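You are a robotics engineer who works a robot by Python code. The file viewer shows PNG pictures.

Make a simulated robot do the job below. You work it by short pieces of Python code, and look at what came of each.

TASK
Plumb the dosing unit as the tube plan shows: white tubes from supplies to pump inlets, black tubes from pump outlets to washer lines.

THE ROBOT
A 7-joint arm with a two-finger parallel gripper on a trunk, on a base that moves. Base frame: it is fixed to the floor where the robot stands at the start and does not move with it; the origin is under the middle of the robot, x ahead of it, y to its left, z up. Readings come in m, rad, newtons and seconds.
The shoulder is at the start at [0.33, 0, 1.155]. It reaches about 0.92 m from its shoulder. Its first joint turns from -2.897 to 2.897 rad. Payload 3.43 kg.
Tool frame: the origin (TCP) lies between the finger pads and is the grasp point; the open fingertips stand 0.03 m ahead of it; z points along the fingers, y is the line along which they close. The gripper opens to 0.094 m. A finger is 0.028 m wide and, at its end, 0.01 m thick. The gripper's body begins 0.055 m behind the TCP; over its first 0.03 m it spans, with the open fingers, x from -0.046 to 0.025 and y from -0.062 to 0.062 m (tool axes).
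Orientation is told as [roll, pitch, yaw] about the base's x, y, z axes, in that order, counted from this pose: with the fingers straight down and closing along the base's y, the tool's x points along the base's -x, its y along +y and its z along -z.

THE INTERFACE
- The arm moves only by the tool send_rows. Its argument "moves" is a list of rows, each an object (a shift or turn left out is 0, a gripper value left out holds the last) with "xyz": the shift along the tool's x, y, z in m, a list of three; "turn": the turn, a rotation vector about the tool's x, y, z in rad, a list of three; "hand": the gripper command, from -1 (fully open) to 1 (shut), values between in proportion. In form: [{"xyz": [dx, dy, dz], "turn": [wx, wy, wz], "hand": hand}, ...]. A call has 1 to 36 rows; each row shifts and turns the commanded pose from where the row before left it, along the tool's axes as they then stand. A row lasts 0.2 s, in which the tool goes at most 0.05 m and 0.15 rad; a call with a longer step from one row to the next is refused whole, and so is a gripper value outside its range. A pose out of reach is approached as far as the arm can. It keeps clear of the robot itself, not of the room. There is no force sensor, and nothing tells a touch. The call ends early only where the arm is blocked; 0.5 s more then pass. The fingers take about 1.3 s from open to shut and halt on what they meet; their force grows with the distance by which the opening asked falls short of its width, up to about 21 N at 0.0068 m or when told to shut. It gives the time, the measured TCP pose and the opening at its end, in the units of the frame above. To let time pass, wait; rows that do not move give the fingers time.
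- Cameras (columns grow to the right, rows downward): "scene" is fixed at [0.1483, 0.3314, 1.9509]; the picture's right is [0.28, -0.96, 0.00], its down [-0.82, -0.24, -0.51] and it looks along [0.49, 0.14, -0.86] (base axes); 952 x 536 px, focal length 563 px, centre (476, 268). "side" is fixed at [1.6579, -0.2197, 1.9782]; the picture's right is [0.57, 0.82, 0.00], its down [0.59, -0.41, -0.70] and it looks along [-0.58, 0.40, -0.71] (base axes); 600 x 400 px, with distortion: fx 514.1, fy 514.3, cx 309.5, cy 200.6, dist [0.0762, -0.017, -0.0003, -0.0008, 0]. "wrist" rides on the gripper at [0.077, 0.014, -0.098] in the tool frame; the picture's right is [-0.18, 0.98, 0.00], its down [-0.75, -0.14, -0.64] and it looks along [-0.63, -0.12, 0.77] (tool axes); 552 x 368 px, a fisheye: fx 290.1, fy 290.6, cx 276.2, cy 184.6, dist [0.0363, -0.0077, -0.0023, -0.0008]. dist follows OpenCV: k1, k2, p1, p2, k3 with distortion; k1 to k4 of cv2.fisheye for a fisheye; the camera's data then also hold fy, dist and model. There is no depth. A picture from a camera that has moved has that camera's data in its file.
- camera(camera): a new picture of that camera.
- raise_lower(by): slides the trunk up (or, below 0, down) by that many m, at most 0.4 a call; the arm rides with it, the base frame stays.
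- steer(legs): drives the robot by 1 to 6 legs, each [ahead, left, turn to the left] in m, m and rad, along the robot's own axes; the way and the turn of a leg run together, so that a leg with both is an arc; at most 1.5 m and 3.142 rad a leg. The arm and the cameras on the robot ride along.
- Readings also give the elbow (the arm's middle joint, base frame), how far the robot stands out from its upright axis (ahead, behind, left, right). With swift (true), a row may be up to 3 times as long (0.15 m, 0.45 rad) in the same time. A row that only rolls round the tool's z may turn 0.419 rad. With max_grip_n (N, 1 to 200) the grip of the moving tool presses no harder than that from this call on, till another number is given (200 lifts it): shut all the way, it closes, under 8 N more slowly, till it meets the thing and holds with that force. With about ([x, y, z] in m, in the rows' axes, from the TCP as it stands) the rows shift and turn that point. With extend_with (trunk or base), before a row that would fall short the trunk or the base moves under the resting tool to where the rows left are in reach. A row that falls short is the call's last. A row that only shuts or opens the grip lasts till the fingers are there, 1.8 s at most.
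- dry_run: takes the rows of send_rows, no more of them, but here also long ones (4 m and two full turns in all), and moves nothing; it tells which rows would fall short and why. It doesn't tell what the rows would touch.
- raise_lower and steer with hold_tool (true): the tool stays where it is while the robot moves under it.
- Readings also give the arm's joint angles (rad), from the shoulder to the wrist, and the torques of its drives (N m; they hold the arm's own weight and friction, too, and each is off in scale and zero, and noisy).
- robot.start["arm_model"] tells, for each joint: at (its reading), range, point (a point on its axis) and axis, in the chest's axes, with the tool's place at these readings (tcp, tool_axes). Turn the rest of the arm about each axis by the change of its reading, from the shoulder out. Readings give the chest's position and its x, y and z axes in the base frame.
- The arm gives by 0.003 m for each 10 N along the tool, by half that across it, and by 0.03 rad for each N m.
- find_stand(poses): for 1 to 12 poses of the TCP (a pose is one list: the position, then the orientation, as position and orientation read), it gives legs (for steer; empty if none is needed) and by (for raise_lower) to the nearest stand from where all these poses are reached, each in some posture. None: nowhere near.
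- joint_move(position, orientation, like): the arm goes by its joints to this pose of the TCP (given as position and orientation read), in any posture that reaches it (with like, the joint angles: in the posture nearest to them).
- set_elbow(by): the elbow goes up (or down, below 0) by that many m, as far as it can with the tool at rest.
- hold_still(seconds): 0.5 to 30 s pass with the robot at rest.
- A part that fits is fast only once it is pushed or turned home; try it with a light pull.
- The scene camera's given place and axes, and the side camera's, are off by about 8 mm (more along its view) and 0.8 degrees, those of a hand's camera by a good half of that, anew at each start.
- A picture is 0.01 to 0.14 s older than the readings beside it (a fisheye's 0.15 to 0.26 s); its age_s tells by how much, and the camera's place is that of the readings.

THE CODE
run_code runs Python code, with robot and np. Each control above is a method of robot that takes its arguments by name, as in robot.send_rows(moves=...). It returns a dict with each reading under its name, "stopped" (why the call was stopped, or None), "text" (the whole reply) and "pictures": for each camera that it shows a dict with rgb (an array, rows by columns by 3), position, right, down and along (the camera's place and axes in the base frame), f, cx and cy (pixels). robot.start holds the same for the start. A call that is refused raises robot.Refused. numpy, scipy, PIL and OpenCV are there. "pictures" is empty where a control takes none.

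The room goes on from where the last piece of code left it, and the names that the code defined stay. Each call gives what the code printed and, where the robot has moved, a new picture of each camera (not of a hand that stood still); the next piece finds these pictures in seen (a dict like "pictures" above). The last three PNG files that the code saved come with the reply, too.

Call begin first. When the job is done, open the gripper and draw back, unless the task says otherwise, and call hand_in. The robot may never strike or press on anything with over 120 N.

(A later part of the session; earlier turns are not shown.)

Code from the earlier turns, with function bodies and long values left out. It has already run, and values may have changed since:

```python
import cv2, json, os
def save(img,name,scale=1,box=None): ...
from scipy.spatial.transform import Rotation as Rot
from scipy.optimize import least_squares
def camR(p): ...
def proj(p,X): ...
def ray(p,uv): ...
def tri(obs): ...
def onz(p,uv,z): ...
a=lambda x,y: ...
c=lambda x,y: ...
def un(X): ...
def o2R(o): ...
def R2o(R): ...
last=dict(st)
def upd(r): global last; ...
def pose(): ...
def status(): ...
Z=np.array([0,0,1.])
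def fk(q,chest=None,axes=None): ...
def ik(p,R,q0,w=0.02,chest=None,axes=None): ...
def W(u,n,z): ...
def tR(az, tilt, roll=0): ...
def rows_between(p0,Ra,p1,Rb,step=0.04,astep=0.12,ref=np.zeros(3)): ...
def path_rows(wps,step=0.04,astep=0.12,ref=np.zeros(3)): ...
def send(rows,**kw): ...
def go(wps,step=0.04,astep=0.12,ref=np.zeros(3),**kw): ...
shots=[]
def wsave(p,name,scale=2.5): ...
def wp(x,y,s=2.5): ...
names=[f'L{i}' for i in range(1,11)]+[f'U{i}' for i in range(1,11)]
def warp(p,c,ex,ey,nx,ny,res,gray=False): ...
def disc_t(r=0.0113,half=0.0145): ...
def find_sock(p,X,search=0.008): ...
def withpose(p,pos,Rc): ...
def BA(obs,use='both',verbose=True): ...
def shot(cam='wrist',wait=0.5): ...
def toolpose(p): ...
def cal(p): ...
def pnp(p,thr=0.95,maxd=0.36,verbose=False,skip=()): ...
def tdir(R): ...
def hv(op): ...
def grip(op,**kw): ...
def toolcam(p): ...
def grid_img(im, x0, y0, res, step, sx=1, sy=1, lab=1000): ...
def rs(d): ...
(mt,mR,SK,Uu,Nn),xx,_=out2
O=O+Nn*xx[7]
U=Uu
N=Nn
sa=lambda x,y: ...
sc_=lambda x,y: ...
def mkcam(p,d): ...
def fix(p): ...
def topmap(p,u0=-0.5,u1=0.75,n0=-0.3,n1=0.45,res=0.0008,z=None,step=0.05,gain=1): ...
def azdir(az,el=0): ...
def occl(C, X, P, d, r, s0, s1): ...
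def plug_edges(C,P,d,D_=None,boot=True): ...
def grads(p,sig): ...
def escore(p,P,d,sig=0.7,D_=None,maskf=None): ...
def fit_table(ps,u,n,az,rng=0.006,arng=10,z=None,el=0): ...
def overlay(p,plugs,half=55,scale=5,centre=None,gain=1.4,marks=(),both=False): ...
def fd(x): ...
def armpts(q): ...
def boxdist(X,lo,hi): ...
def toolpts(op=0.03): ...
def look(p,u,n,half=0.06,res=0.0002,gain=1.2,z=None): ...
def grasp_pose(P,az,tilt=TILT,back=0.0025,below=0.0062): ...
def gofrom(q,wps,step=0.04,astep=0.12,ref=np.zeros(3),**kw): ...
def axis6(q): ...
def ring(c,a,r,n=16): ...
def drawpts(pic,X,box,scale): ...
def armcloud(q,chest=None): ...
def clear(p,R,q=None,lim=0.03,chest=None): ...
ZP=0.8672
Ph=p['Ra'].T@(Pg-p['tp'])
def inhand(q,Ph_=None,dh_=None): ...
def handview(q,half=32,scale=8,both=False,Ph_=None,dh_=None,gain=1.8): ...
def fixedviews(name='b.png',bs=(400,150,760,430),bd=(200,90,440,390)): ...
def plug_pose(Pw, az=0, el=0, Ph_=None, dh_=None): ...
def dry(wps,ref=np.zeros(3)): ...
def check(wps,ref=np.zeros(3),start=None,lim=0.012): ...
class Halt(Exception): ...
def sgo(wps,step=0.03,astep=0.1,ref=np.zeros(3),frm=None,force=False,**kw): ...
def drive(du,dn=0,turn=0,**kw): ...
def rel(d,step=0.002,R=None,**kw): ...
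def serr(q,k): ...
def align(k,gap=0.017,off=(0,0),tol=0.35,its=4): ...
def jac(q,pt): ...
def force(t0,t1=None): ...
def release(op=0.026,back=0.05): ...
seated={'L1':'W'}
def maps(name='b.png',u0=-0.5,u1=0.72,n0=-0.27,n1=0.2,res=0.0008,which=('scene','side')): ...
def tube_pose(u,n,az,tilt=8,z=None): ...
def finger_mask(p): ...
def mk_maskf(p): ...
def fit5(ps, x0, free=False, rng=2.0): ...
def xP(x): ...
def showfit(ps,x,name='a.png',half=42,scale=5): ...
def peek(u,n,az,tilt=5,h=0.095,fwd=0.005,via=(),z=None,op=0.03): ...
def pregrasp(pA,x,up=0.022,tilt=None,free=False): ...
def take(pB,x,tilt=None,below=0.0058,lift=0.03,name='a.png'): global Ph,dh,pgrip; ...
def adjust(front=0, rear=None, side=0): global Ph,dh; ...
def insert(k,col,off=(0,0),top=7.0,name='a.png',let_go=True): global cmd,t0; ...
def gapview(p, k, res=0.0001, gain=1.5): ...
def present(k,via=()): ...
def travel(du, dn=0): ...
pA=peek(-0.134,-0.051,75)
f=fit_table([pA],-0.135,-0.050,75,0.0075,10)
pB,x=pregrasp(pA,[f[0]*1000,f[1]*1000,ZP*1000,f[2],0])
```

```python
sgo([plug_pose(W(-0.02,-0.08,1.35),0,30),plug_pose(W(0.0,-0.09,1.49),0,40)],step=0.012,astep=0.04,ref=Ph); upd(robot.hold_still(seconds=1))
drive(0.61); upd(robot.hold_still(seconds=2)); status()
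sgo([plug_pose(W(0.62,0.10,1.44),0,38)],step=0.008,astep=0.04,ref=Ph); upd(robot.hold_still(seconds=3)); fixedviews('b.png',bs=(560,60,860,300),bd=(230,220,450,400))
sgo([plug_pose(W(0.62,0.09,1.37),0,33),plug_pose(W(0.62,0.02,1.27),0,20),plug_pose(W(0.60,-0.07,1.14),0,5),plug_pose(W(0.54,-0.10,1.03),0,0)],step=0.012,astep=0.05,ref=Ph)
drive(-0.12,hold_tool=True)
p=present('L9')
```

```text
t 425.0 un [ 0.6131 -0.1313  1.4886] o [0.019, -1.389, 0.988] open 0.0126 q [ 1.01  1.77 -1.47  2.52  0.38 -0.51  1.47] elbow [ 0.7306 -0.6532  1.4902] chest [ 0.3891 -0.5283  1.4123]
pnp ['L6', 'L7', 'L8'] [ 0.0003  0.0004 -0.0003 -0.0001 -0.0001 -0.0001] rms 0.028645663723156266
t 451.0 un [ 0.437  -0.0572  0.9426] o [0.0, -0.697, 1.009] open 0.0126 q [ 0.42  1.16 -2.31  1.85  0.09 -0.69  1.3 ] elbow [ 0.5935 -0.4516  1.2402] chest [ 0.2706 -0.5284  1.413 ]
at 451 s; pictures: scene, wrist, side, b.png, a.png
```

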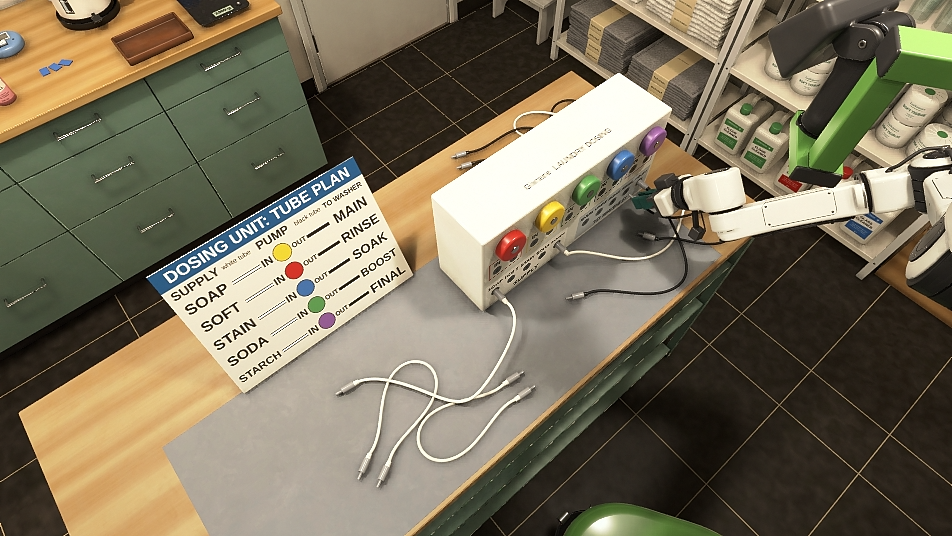

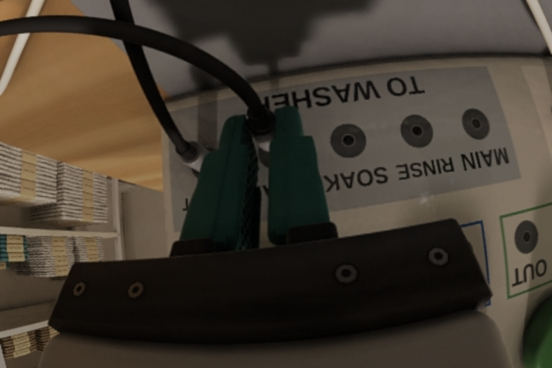

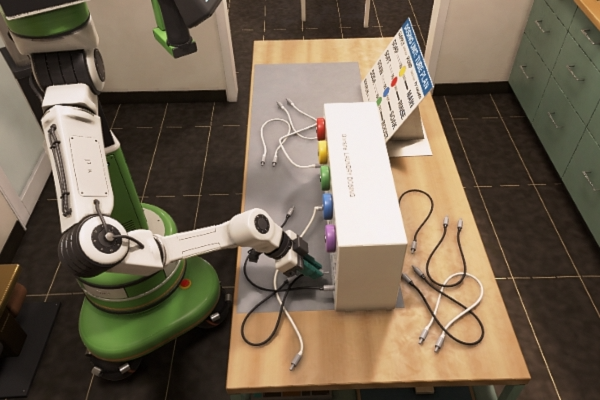

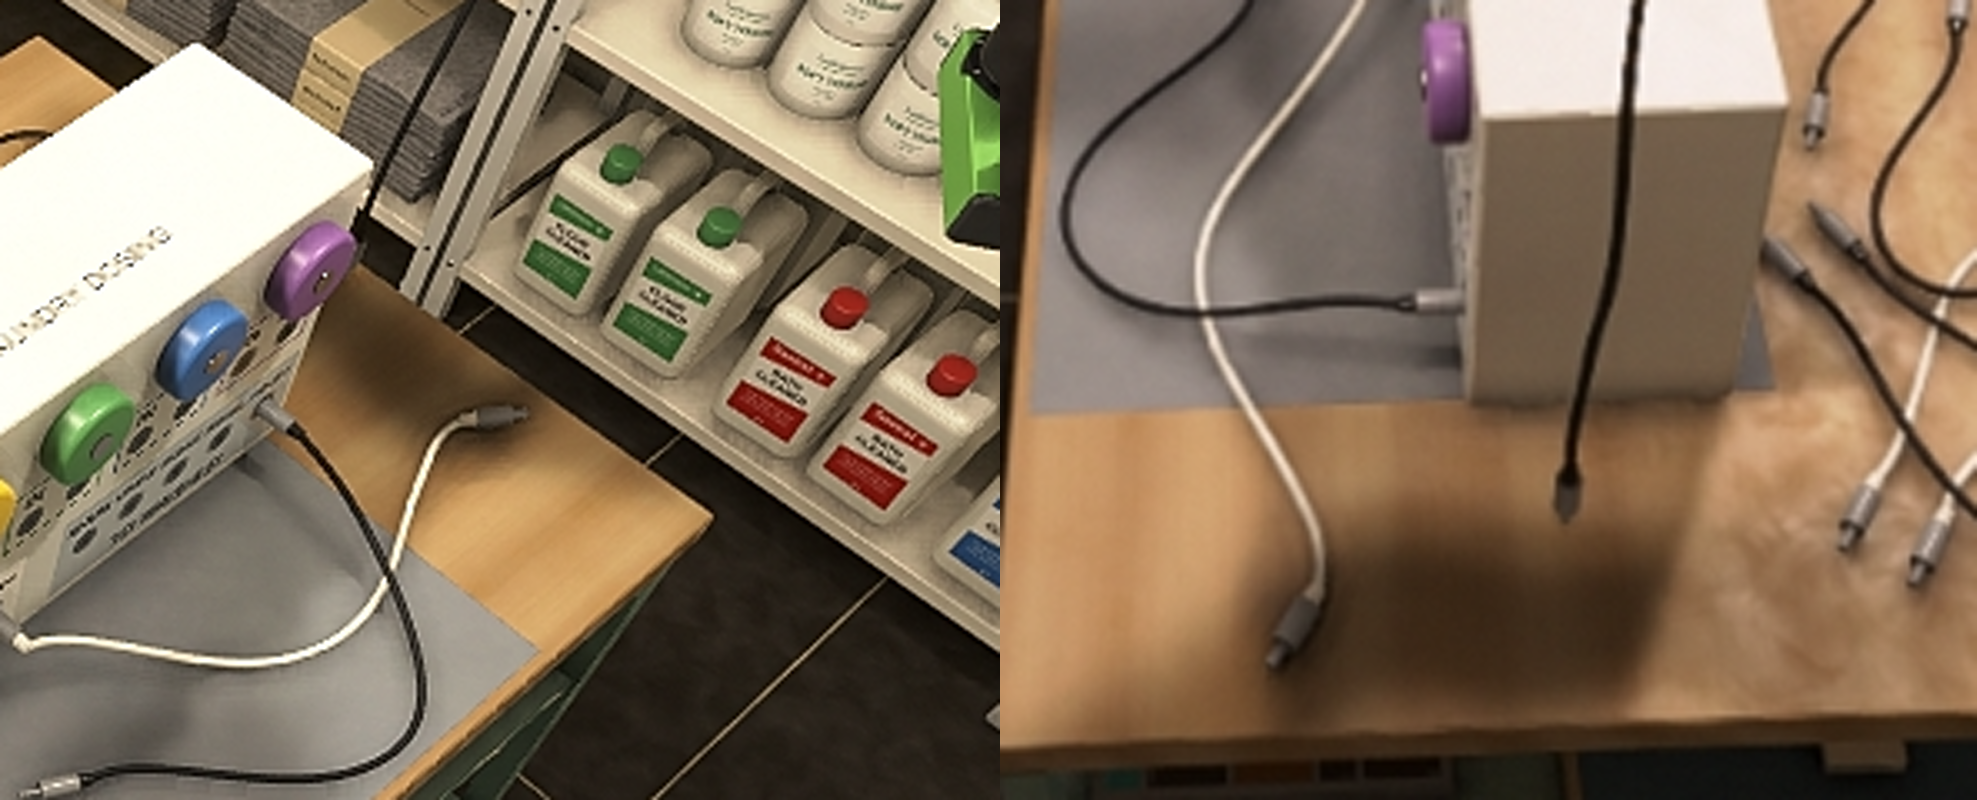

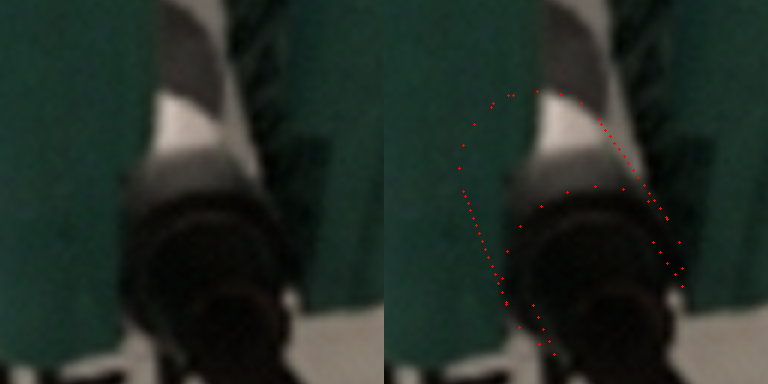

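```python
insert('L9','B')
sgo([(W(0.44,-0.13,1.08),tR(0,10))]); p=pnp(shot()); save(look(p,0.43,-0.10,0.11,0.0003),'b.png')
```

```text
align L9 [ -0.8  -25.24   0.36] ang 0.18 n 3
 align L9 [ -1.02 -17.19  -0.53] ang 0.13 n 3
 align L9 [  0.06 -16.32  -0.25] ang 0.14 n 3
 cmd -6.0 meas [-0.  -7.9  0.7] 3 0.0126 F [-0.2  4.8 -2.7]
 cmd 1.0 meas [-0.1 -5.  -0.3] 3 0.0126 F [-0.7 15.2 -4. ]
 cmd 5.0 meas [-0.  -0.9 -0.4] 3 0.0126 F [ 0.4 14.4 -4. ]
 cmd 7.0 meas [-0.1 -0.8 -0.5] 3 0.0126 F [ 0.1 19.4 -4.1]
 cmd -2.3 meas [-0.1 -1.  -0.4] 3 0.0126 F [ 0.1 -1.9 -1.4]
 cmd -3.5 meas [-0.1 -1.1 -0.3] 3 0.0126 F [-1.  -7.7  0.9]
SEATED L9 {'L1': 'W', 'L5': 'W', 'L10': 'B', 'L9': 'B'}
at 469 s; pictures: scene, wrist, side, a.png, b.png
```

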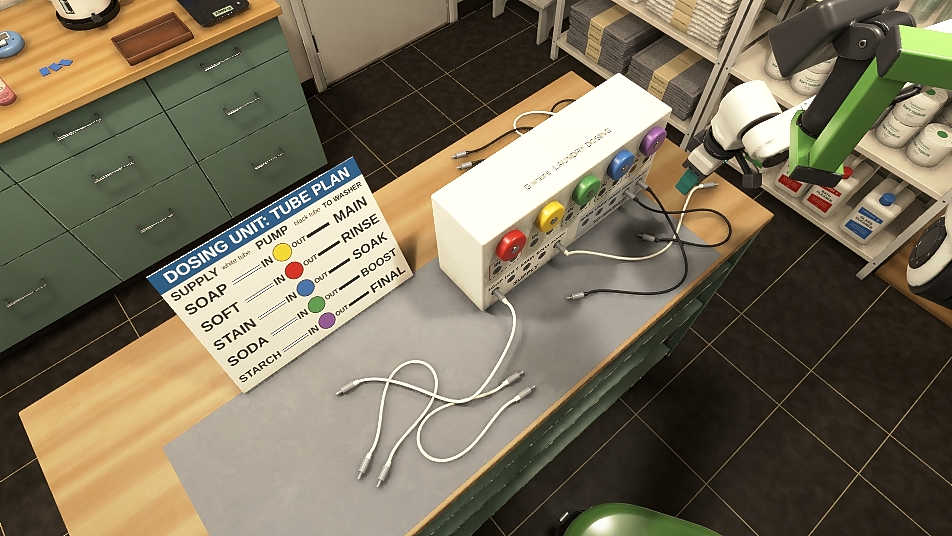

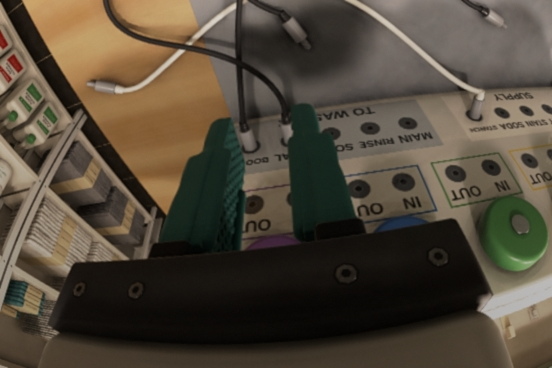

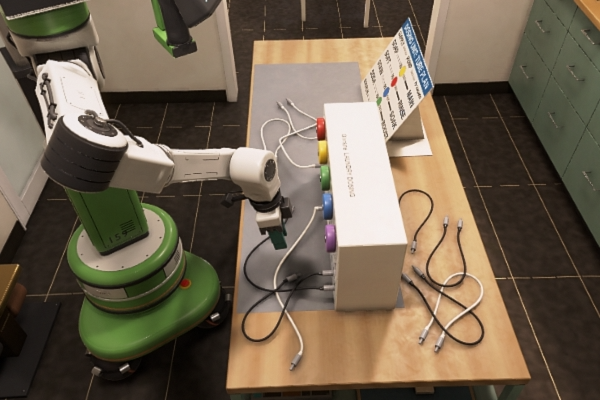

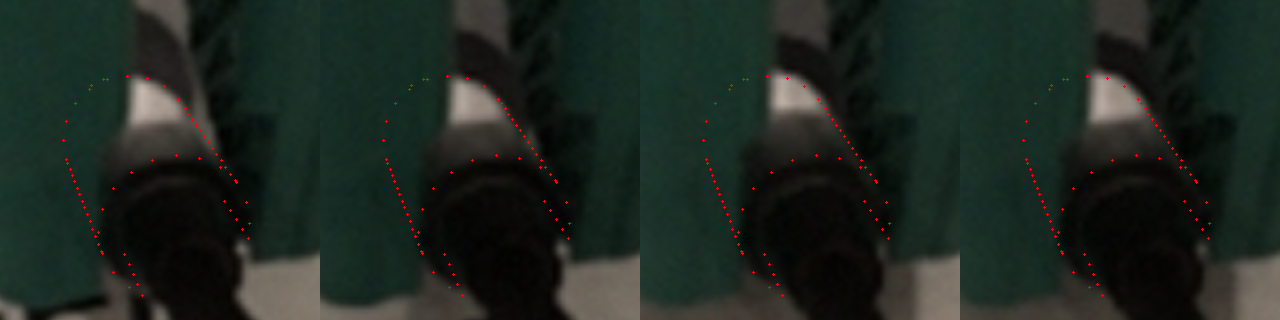

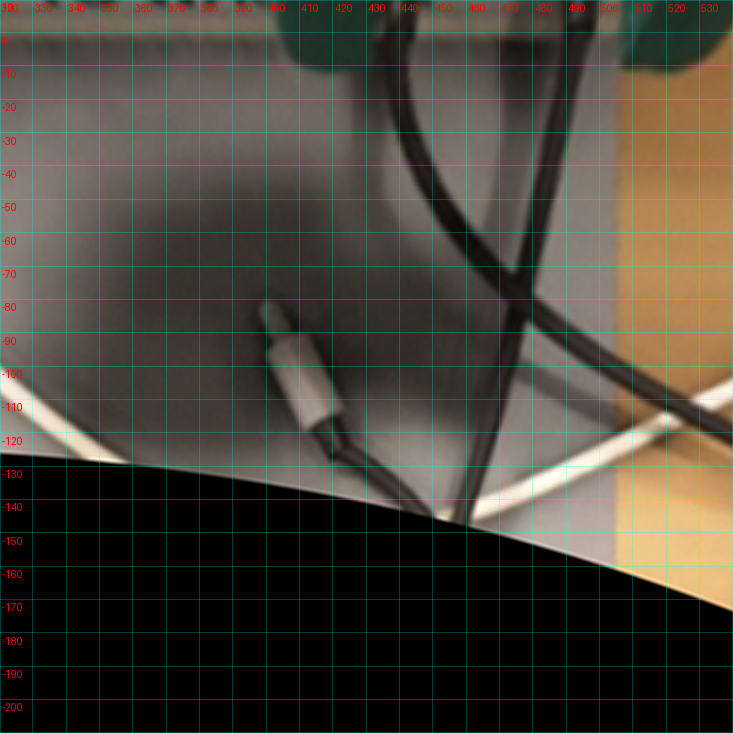

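```python
pA=peek(0.406,-0.094,30,tilt=12,fwd=-0.005); f=fit_table([pA],0.406,-0.094,30,0.0045,10); print(f)
pB,x=pregrasp(pA,[f[0]*1000,f[1]*1000,ZP*1000,f[2],0]); status()
```

```text
(np.float64(0.40615230548993), np.float64(-0.09513122591224556), np.float64(26.617631826452538), np.float64(0.26898991809375644))
fit2 [406.1 -95.  867.3  27.1   1.1] 0.214
t 474.4 un [ 0.4216 -0.1241  0.9152] o [-0.004, -0.702, 1.477] open 0.0294 q [ 0.63  1.12 -2.37  1.92  0.46 -0.43  0.45] elbow [ 0.5916 -0.5239  1.2258] chest [ 0.2685 -0.5277  1.4133]
at 474 s; pictures: scene, wrist, side, a.png
```

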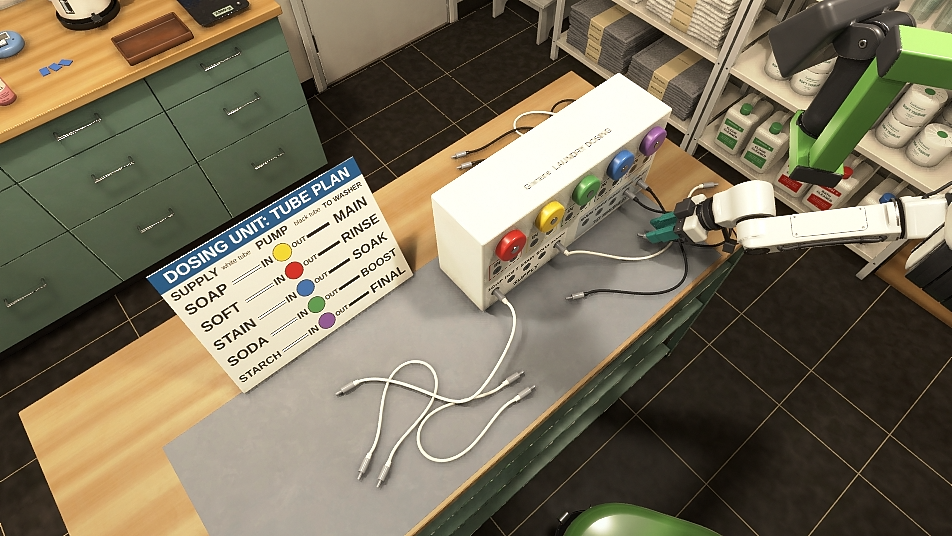

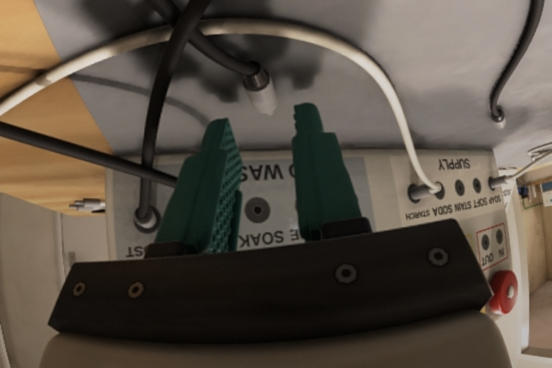

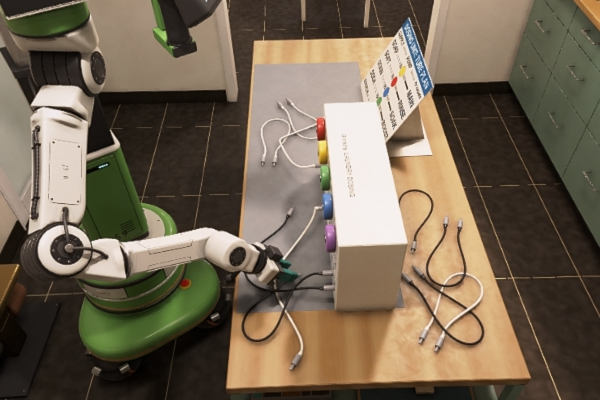

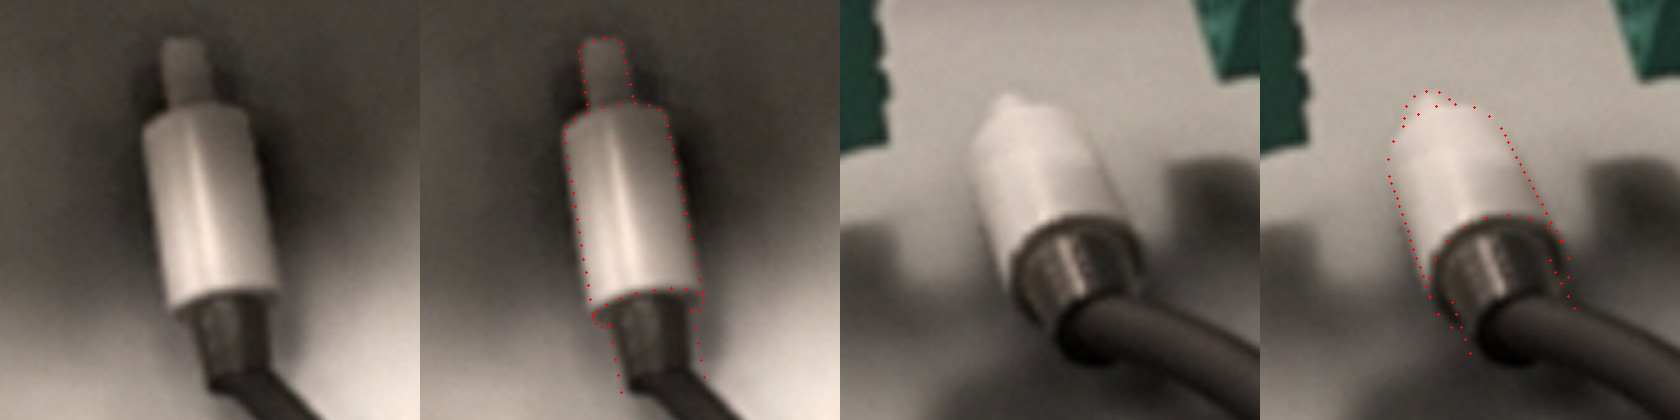

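```python
x[4]=0.5
p=take(pB,x,name='b.png')
p=present('U10',via=[plug_pose(W(0.41,-0.10,0.95),15,0),plug_pose(W(0.44,-0.10,1.01),0,0)])
```

```text
Ph [-0.0081  0.      0.0404] dh [-0.7704 -0.0023  0.6375]
opening 0.0129
pnp ['L6', 'L7', 'L8', 'U7', 'U9'] [-0.0006 -0.0003  0.0003  0.     -0.0001  0.0001] rms 0.039091798779941136
t 484.4 un [ 0.4786 -0.0555  1.0231] o [0.007, -0.686, 1.005] open 0.0129 q [ 0.61  1.06 -2.02  2.04  0.45 -0.9   0.77] elbow [ 0.5879 -0.508   1.2169] chest [ 0.2686 -0.5292  1.4117]
at 484 s; pictures: scene, wrist, side, b.png, a.png
```

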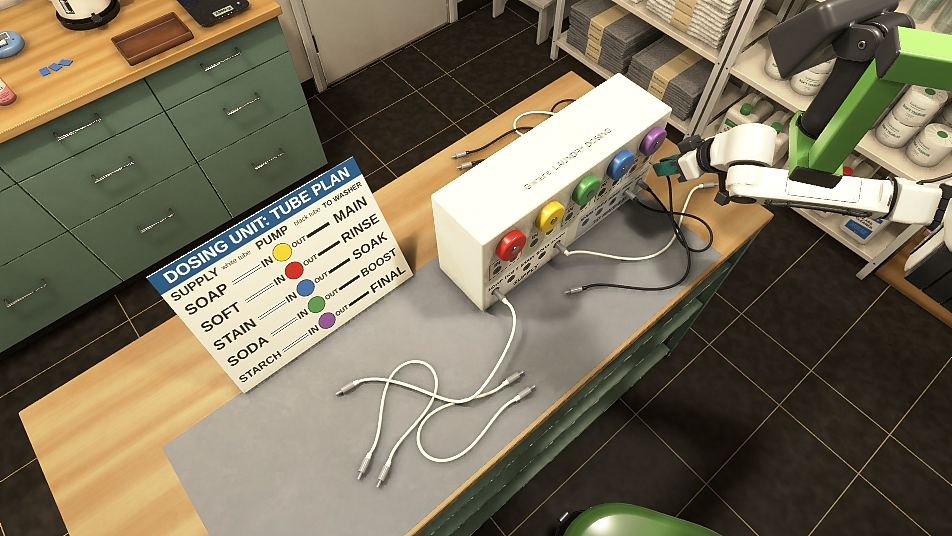

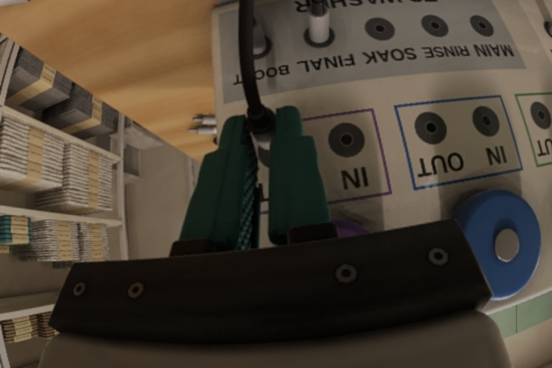

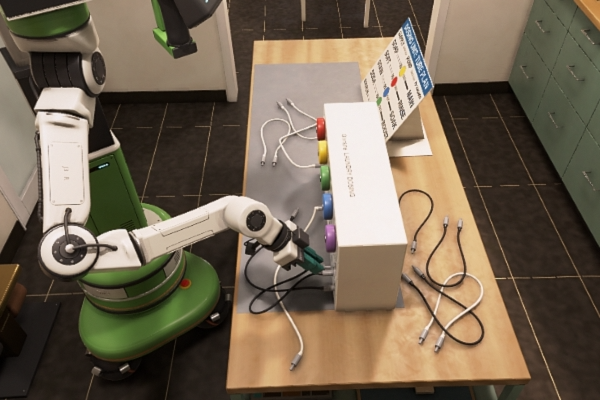

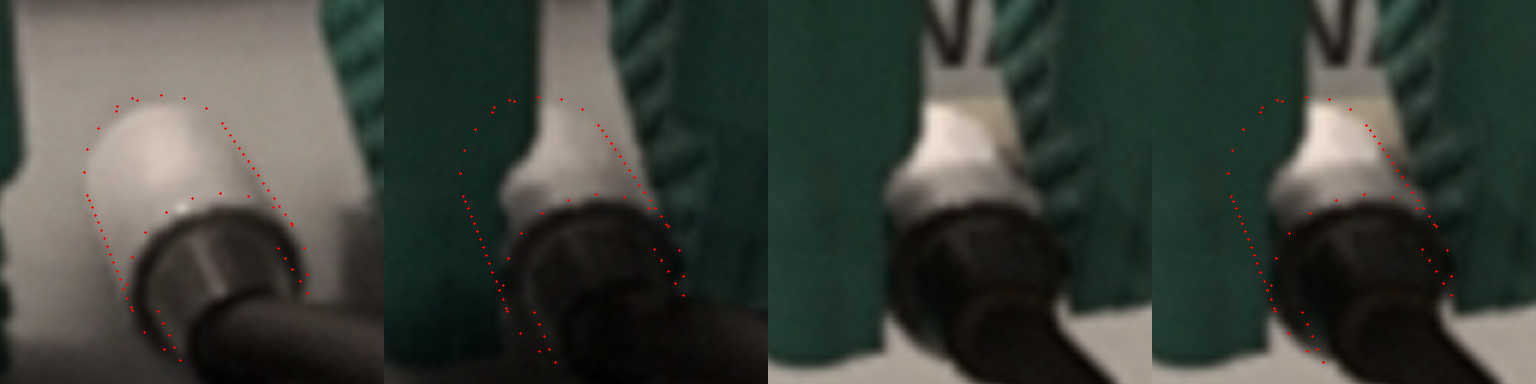

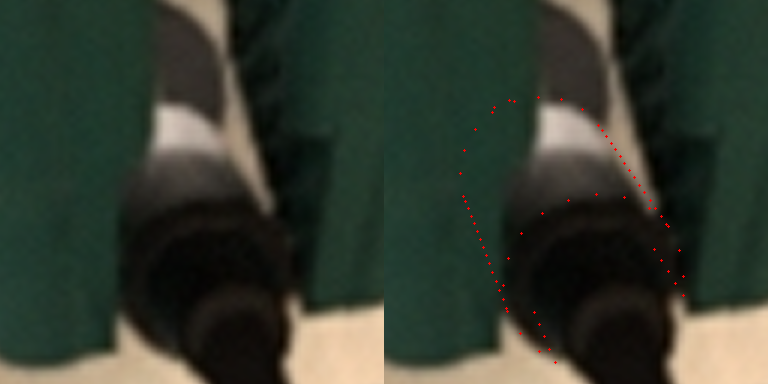

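```python
adjust(-0.6,-1.2)
insert('U10','B')
```

```text
Ph [-0.0079  0.0007  0.0407] pitch change -0.5
 align U10 [ -0.73 -24.63  -0.05] ang 0.79 n 5
 align U10 [ -0.32 -17.36   0.05] ang 0.48 n 5
 cmd -6.0 meas [-0.3 -7.   0.5] 2 0.0129 F [ 2.   5.8 -2.3]
 cmd 1.0 meas [ 0.1 -4.6  0.5] 1 0.0129 F [ 2.8 15.4 -2. ]
 cmd 5.0 meas [-0.3  0.2 -0. ] 1 0.0129 F [ 1.9 14.8 -2.2]
 cmd 7.0 meas [ 0.1  0.3 -0.3] 1 0.0129 F [ 1.8 20.  -2.3]
 cmd -1.2 meas [ 0.   0.2 -0.1] 1 0.0129 F [ 0.2  0.6 -1.8]
 cmd -2.4 meas [-0.2  0.5 -0.3] 1 0.0129 F [-1.  -4.  -1.5]
SEATED U10 {'L1': 'W', 'L5': 'W', 'L10': 'B', 'L9': 'B', 'U10': 'B'}
at 498 s; pictures: scene, wrist, side, a.png
```

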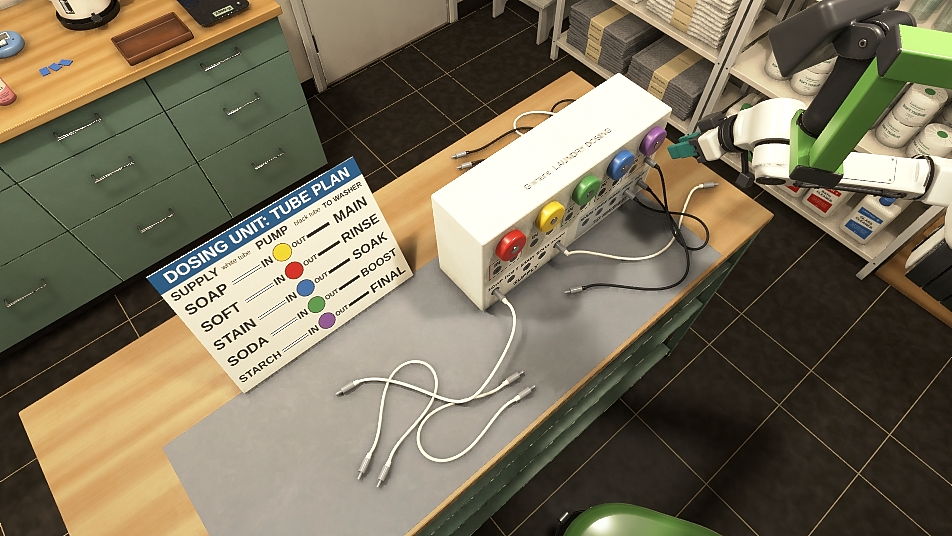

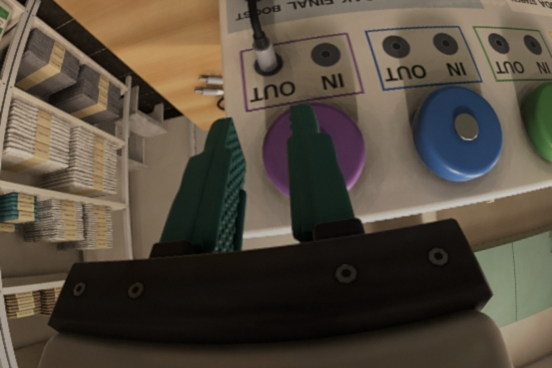

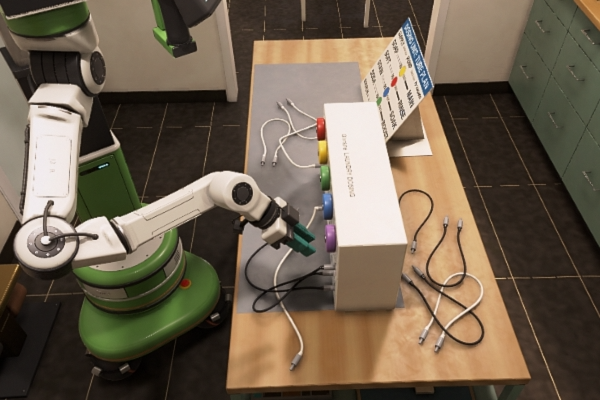

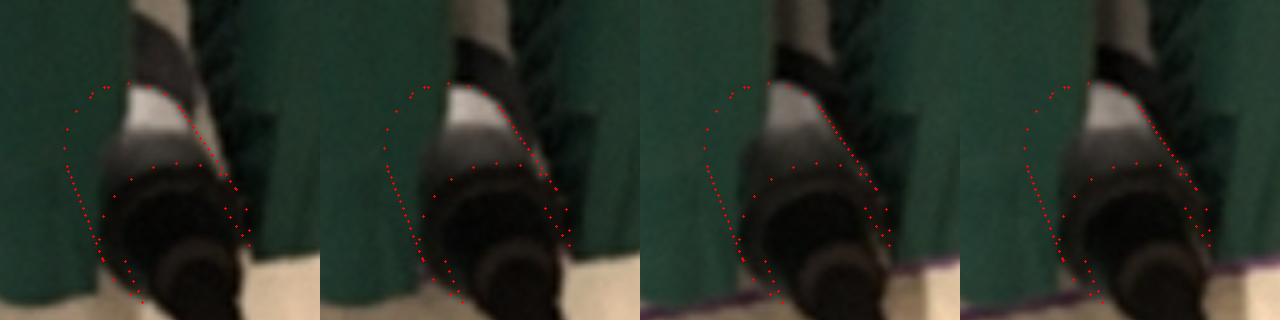

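```python
MR=0.0004; MW,MH=1300,460; MC=W(0.257,0,0.955)
def valid_mask(p):
    m=1-cv2.dilate(finger_mask(p),np.ones((9,9),np.uint8)); v,u=np.mgrid[:368,:552]
    m[(v>233-0.115*(u-62))&(u>40)&(u<505)]=0; m[:3]=0;m[-3:]=0;m[:,:3]=0;m[:,-3:]=0
    return m
stack=[];wts=[]
for p in shots[11:36]:
    q=pnp(p); g=warp(q,MC,U,-Z,MW,MH,MR,True); qq=dict(q); qq['rgb']=np.repeat(valid_mask(p)[...,None]*255,3,2); m=warp(qq,MC,U,-Z,MW,MH,MR,True)>250
    xs=(np.arange(MW)-(MW-1)/2)*MR; ys=(np.arange(MH)-(MH-1)/2)*MR; X=MC+xs[None,:,None]*U-ys[:,None,None]*Z
    d=np.linalg.norm(X-q['position'],axis=2); cs=np.abs((X-q['position'])@N)/d
    bg=cv2.GaussianBlur(cv2.dilate(g*m,np.ones((41,41),np.uint8)),(0,0),10)+1
    stack.append(g/bg); wts.append(m*(cs/d)**4*(0.1 if 25<=p['id']<=34 else 1))
stack=np.array(stack);wts=np.array(wts); MOS=((stack*wts).sum(0)/np.maximum(wts.sum(0),1e-9)).astype(np.float32)
LM={}
for k in names:
    c=un(SK[k]); LM['t'+k]=(c[0],c[2]+0.024,0.017 if k[0]=='L' or int(k[1:])%2==0 else 0.012,0.008)
for j,u_ in enumerate((0.103,0.138,0.355,0.39,0.425)): LM[f's{j}']=(u_,0.885,0.018,0.009)
TPL={}; vis=cv2.cvtColor(np.clip(MOS*230,0,255).astype(np.uint8),cv2.COLOR_GRAY2RGB)
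for k,(u_,z_,hw,hh) in LM.items():
    cx=int(round((u_-0.257)/MR+(MW-1)/2)); cy=int(round((0.955-z_)/MR+(MH-1)/2)); a,b=int(hw/MR),int(hh/MR)
    TPL[k]=(MOS[cy-b:cy+b+1,cx-a:cx+a+1].copy(),MC+(cx-(MW-1)/2)*MR*U-(cy-(MH-1)/2)*MR*Z); cv2.rectangle(vis,(cx-a,cy-b),(cx+a,cy+b),(255,0,0),1)
save(vis,'a.png')
def find_lm(p,k,search=0.005):
    T,X=TPL[k]; uv=proj(p,X)[0]
    if not(15<uv[0]<537 and 10<uv[1]<353): return None
    s=int(search/MR); g=warp(p,X,U,-Z,T.shape[1]+2*s,T.shape[0]+2*s,MR,True)
    m=cv2.matchTemplate(g,T,cv2.TM_CCOEFF_NORMED); _,mx,_,(x,y)=cv2.minMaxLoc(m)
    if x in(0,2*s) or y in(0,2*s): return None
    dx=(m[y,x-1]-m[y,x+1])/(2*(m[y,x-1]-2*m[y,x]+m[y,x+1])); dy=(m[y-1,x]-m[y+1,x])/(2*(m[y-1,x]-2*m[y,x]+m[y+1,x]))
    return proj(p,X+U*(x+dx-s)*MR-Z*(y+dy-s)*MR)[0],mx
def pnp(p,thr=0.95,maxd=0.36,verbose=False,skip=()):
    p=cal(p); oo=[]
    if (p['position']-O)@N<-0.03:
        for k in names:
            if k in seated or np.linalg.norm(SK[k]-p['position'])>maxd: continue
            f=find_sock(p,SK[k],0.005)
            if f and f[1]>thr: oo.append((k,f[0],SK[k]))
        for k in TPL:
            if np.linalg.norm(TPL[k][1]-p['position'])>0.30: continue
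            f=find_lm(p,k)
            if f and f[1]>0.86: oo.append((k,f[0],TPL[k][1]))
    def mk(d):
        tp=p['tp']+d[:3]; Ra=Rot.from_rotvec(d[3:]).as_matrix()@p['Ra']; q=withpose(p,tp+Ra@mt,Ra@mR); q['tp'],q['Ra']=tp,Ra; return q
    if not oo: p['nsock']=0; return p
    def res(d): return np.r_[(proj(mk(d),[o[2] for o in oo])-np.array([o[1] for o in oo])).ravel()/0.15,d[:3]/0.0007,d[3:]/0.001]
    s=least_squares(res,np.zeros(6),x_scale=0.001,loss='soft_l1',f_scale=2); q=mk(s.x); q['nsock']=len(oo); q['d']=s.x
    if verbose: print('pnp',len(oo),(s.x*1000).round(1),'rms',round(np.std(s.fun[:-6])*.15,2))
    return q
for p in shots[-9:]:
    if p['cam']=='wrist': q=pnp(p,verbose=True); print(serr(q,'U10').round(2))
```

```text
pnp 11 [-0.6 -0.4  0.3 -0.   0.1  0. ] rms 0.05
[ -0.7  -24.66  -0.01]
pnp 11 [-0.6 -0.3  0.3 -0.3 -0.   0. ] rms 0.06
[ -0.67 -24.67  -0.03]
pnp 11 [ 0.6  0.   0.5 -0.1  0.8 -0.2] rms 0.06
[ -0.27 -17.3    0.03]
pnp 8 [-0.1 -0.5  0.7 -0.2  0.5 -0.1] rms 0.07
[-0.14 -7.21  0.61]
pnp 7 [-0.1 -0.2 -0.1 -0.2  0.5  0.2] rms 0.04
[ 0.14 -4.74  0.46]
pnp 7 [ 0.2 -0.5  0.5  0.1 -0.2  0.6] rms 0.04
[ 0.18 -0.24  0.21]
pnp 7 [ 0.5 -0.4 -0.3 -0.1  0.5 -0.2] rms 0.03
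[ 0.29  0.01 -0.24]
pnp 7 [ 0.1 -0.4  0.1 -0.2  0.5  0.1] rms 0.03
[ 0.27 -0.11 -0.05]
pnp 7 [ 0.1 -0.7  0.4 -0.2  0.   0.2] rms 0.03
[ 0.24 -0.05 -0.07]
at 498 s; pictures: a.png
```

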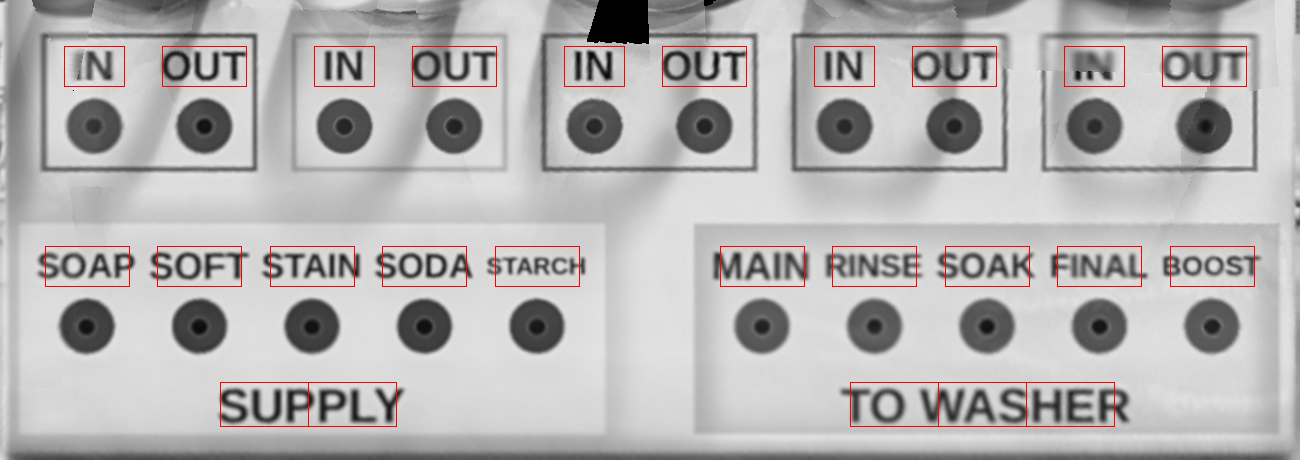

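```python
maps('b.png',-0.45,0.72,-0.27,0.15,0.0008,('scene',))
travel(-0.42); status()
```

```text
t 502.7 un [ 0.049  -0.1433  1.0689] o [0.001, -0.35, 1.016] open 0.0257 q [ 0.62  1.32 -2.    2.3   0.84 -1.19  0.83] elbow [ 0.2097 -0.5123  1.3075] chest [-0.1498 -0.529   1.4114]
at 503 s; pictures: scene, wrist, side, b.png
```

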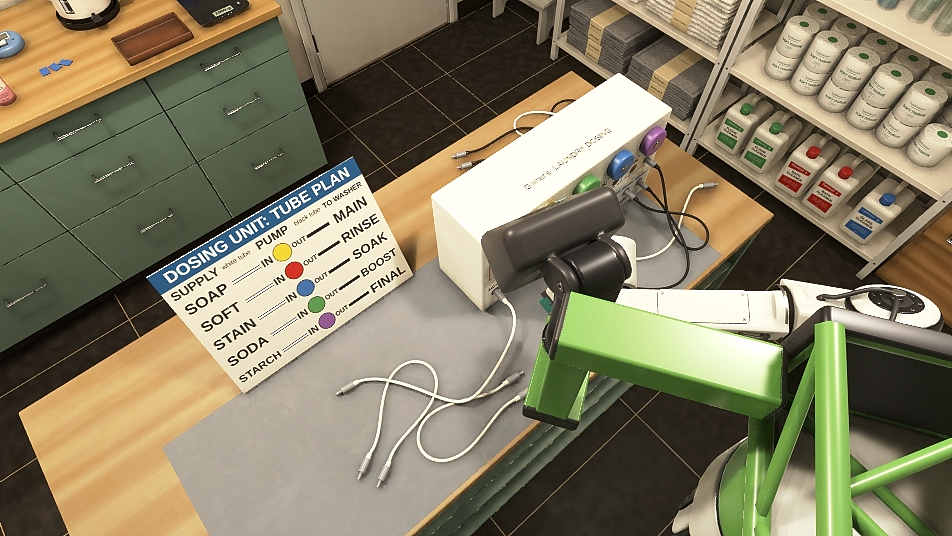

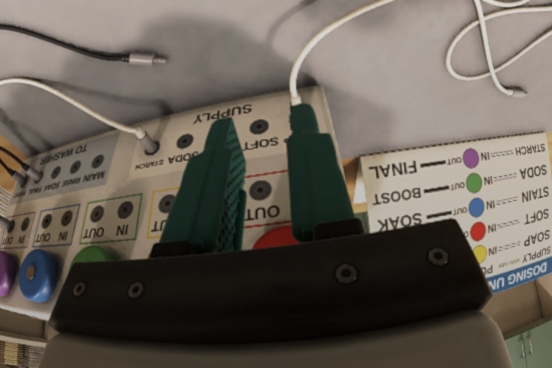

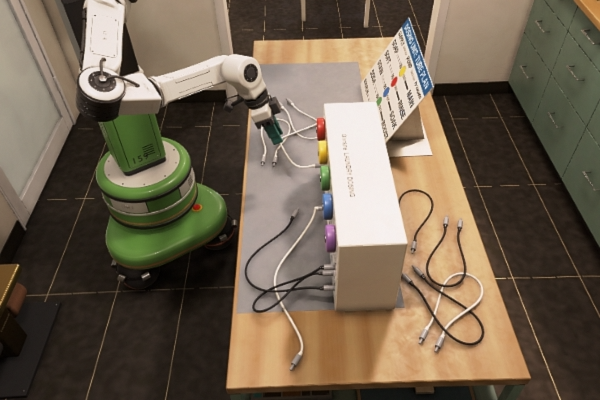

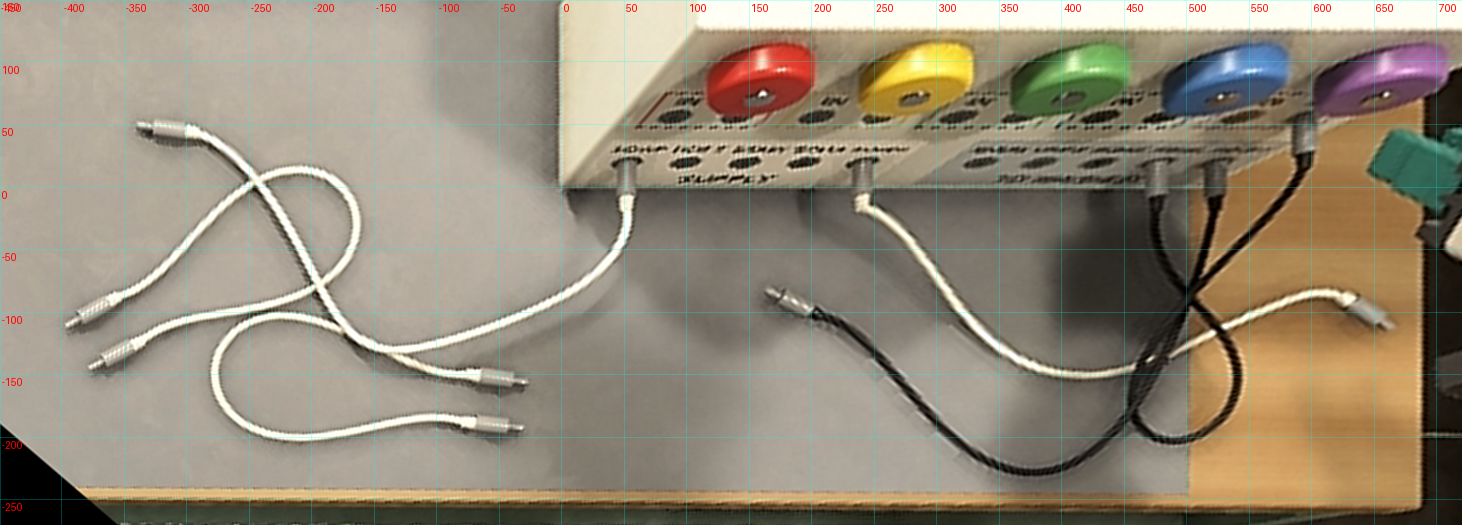

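```python
drive(-0.12); grip(0.03)
pA=peek(-0.043,-0.192,-98); f=fit_table([pA],-0.043,-0.192,-98,0.006,10); print(f)
pB,x=pregrasp(pA,[f[0]*1000,f[1]*1000,ZP*1000,f[2],0]); status()
```

```text
(np.float64(-0.04558653751894238), np.float64(-0.19120984803934937), np.float64(-93.84168867269987), np.float64(0.13779714642962915))
fit2 [ -45.3 -192.   867.   -95.4    0.7] 0.133
t 512.0 un [-0.0782 -0.1892  0.9156] o [0.002, -0.696, -0.627] open 0.0297 q [ 0.39  0.82 -2.2   1.87  0.22 -1.91  2.45] elbow [-0.0254 -0.4548  1.1426] chest [-0.2705 -0.5298  1.4127]
at 512 s; pictures: scene, wrist, side, a.png
```

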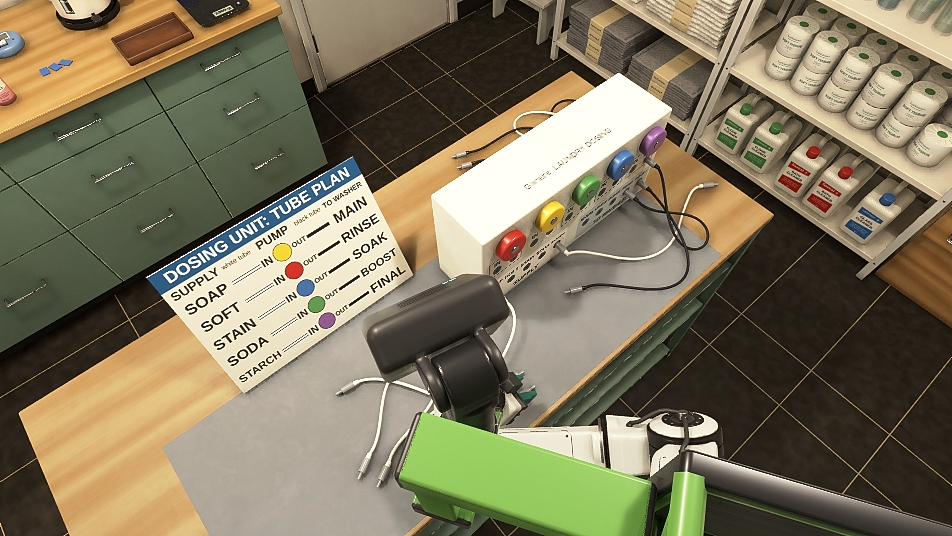

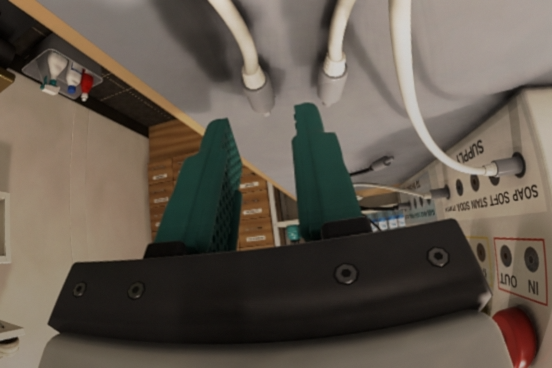

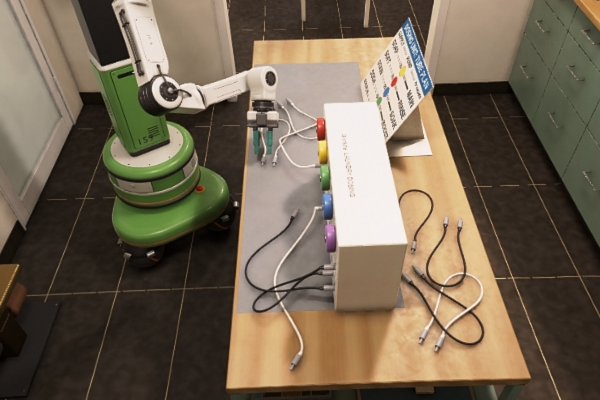

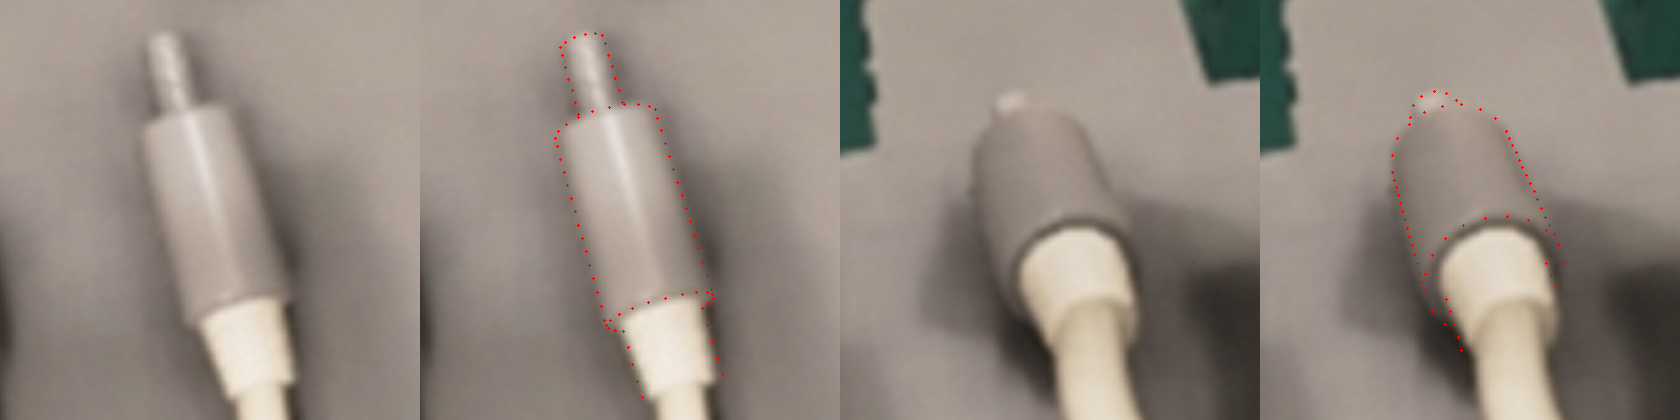

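```python
x[4]=0.4
p=take(pB,x,name='b.png')
sgo([plug_pose(W(0.03,-0.16,0.94),-60,0)],step=0.015,astep=0.07,ref=Ph)
drive(0.15,hold_tool=True)
p=present('L2',via=[plug_pose(W(0.08,-0.11,0.95),-15,0)])
```

```text
Ph [-0.0083  0.0001  0.0409] dh [-0.7717  0.0033  0.636 ]
opening 0.0126
pnp 8 [-1.1 -0.2  0.9 -0.2 -0.3 -0. ] rms 0.03
t 527.9 un [ 0.0784 -0.0577  0.9424] o [-0.003, -0.689, 1.006] open 0.0128 q [ 0.37  1.29 -2.4   1.79  0.03 -0.56  1.51] elbow [ 0.2133 -0.4362  1.285 ] chest [-0.1225 -0.5311  1.4141]
at 528 s; pictures: scene, wrist, side, b.png, a.png
```

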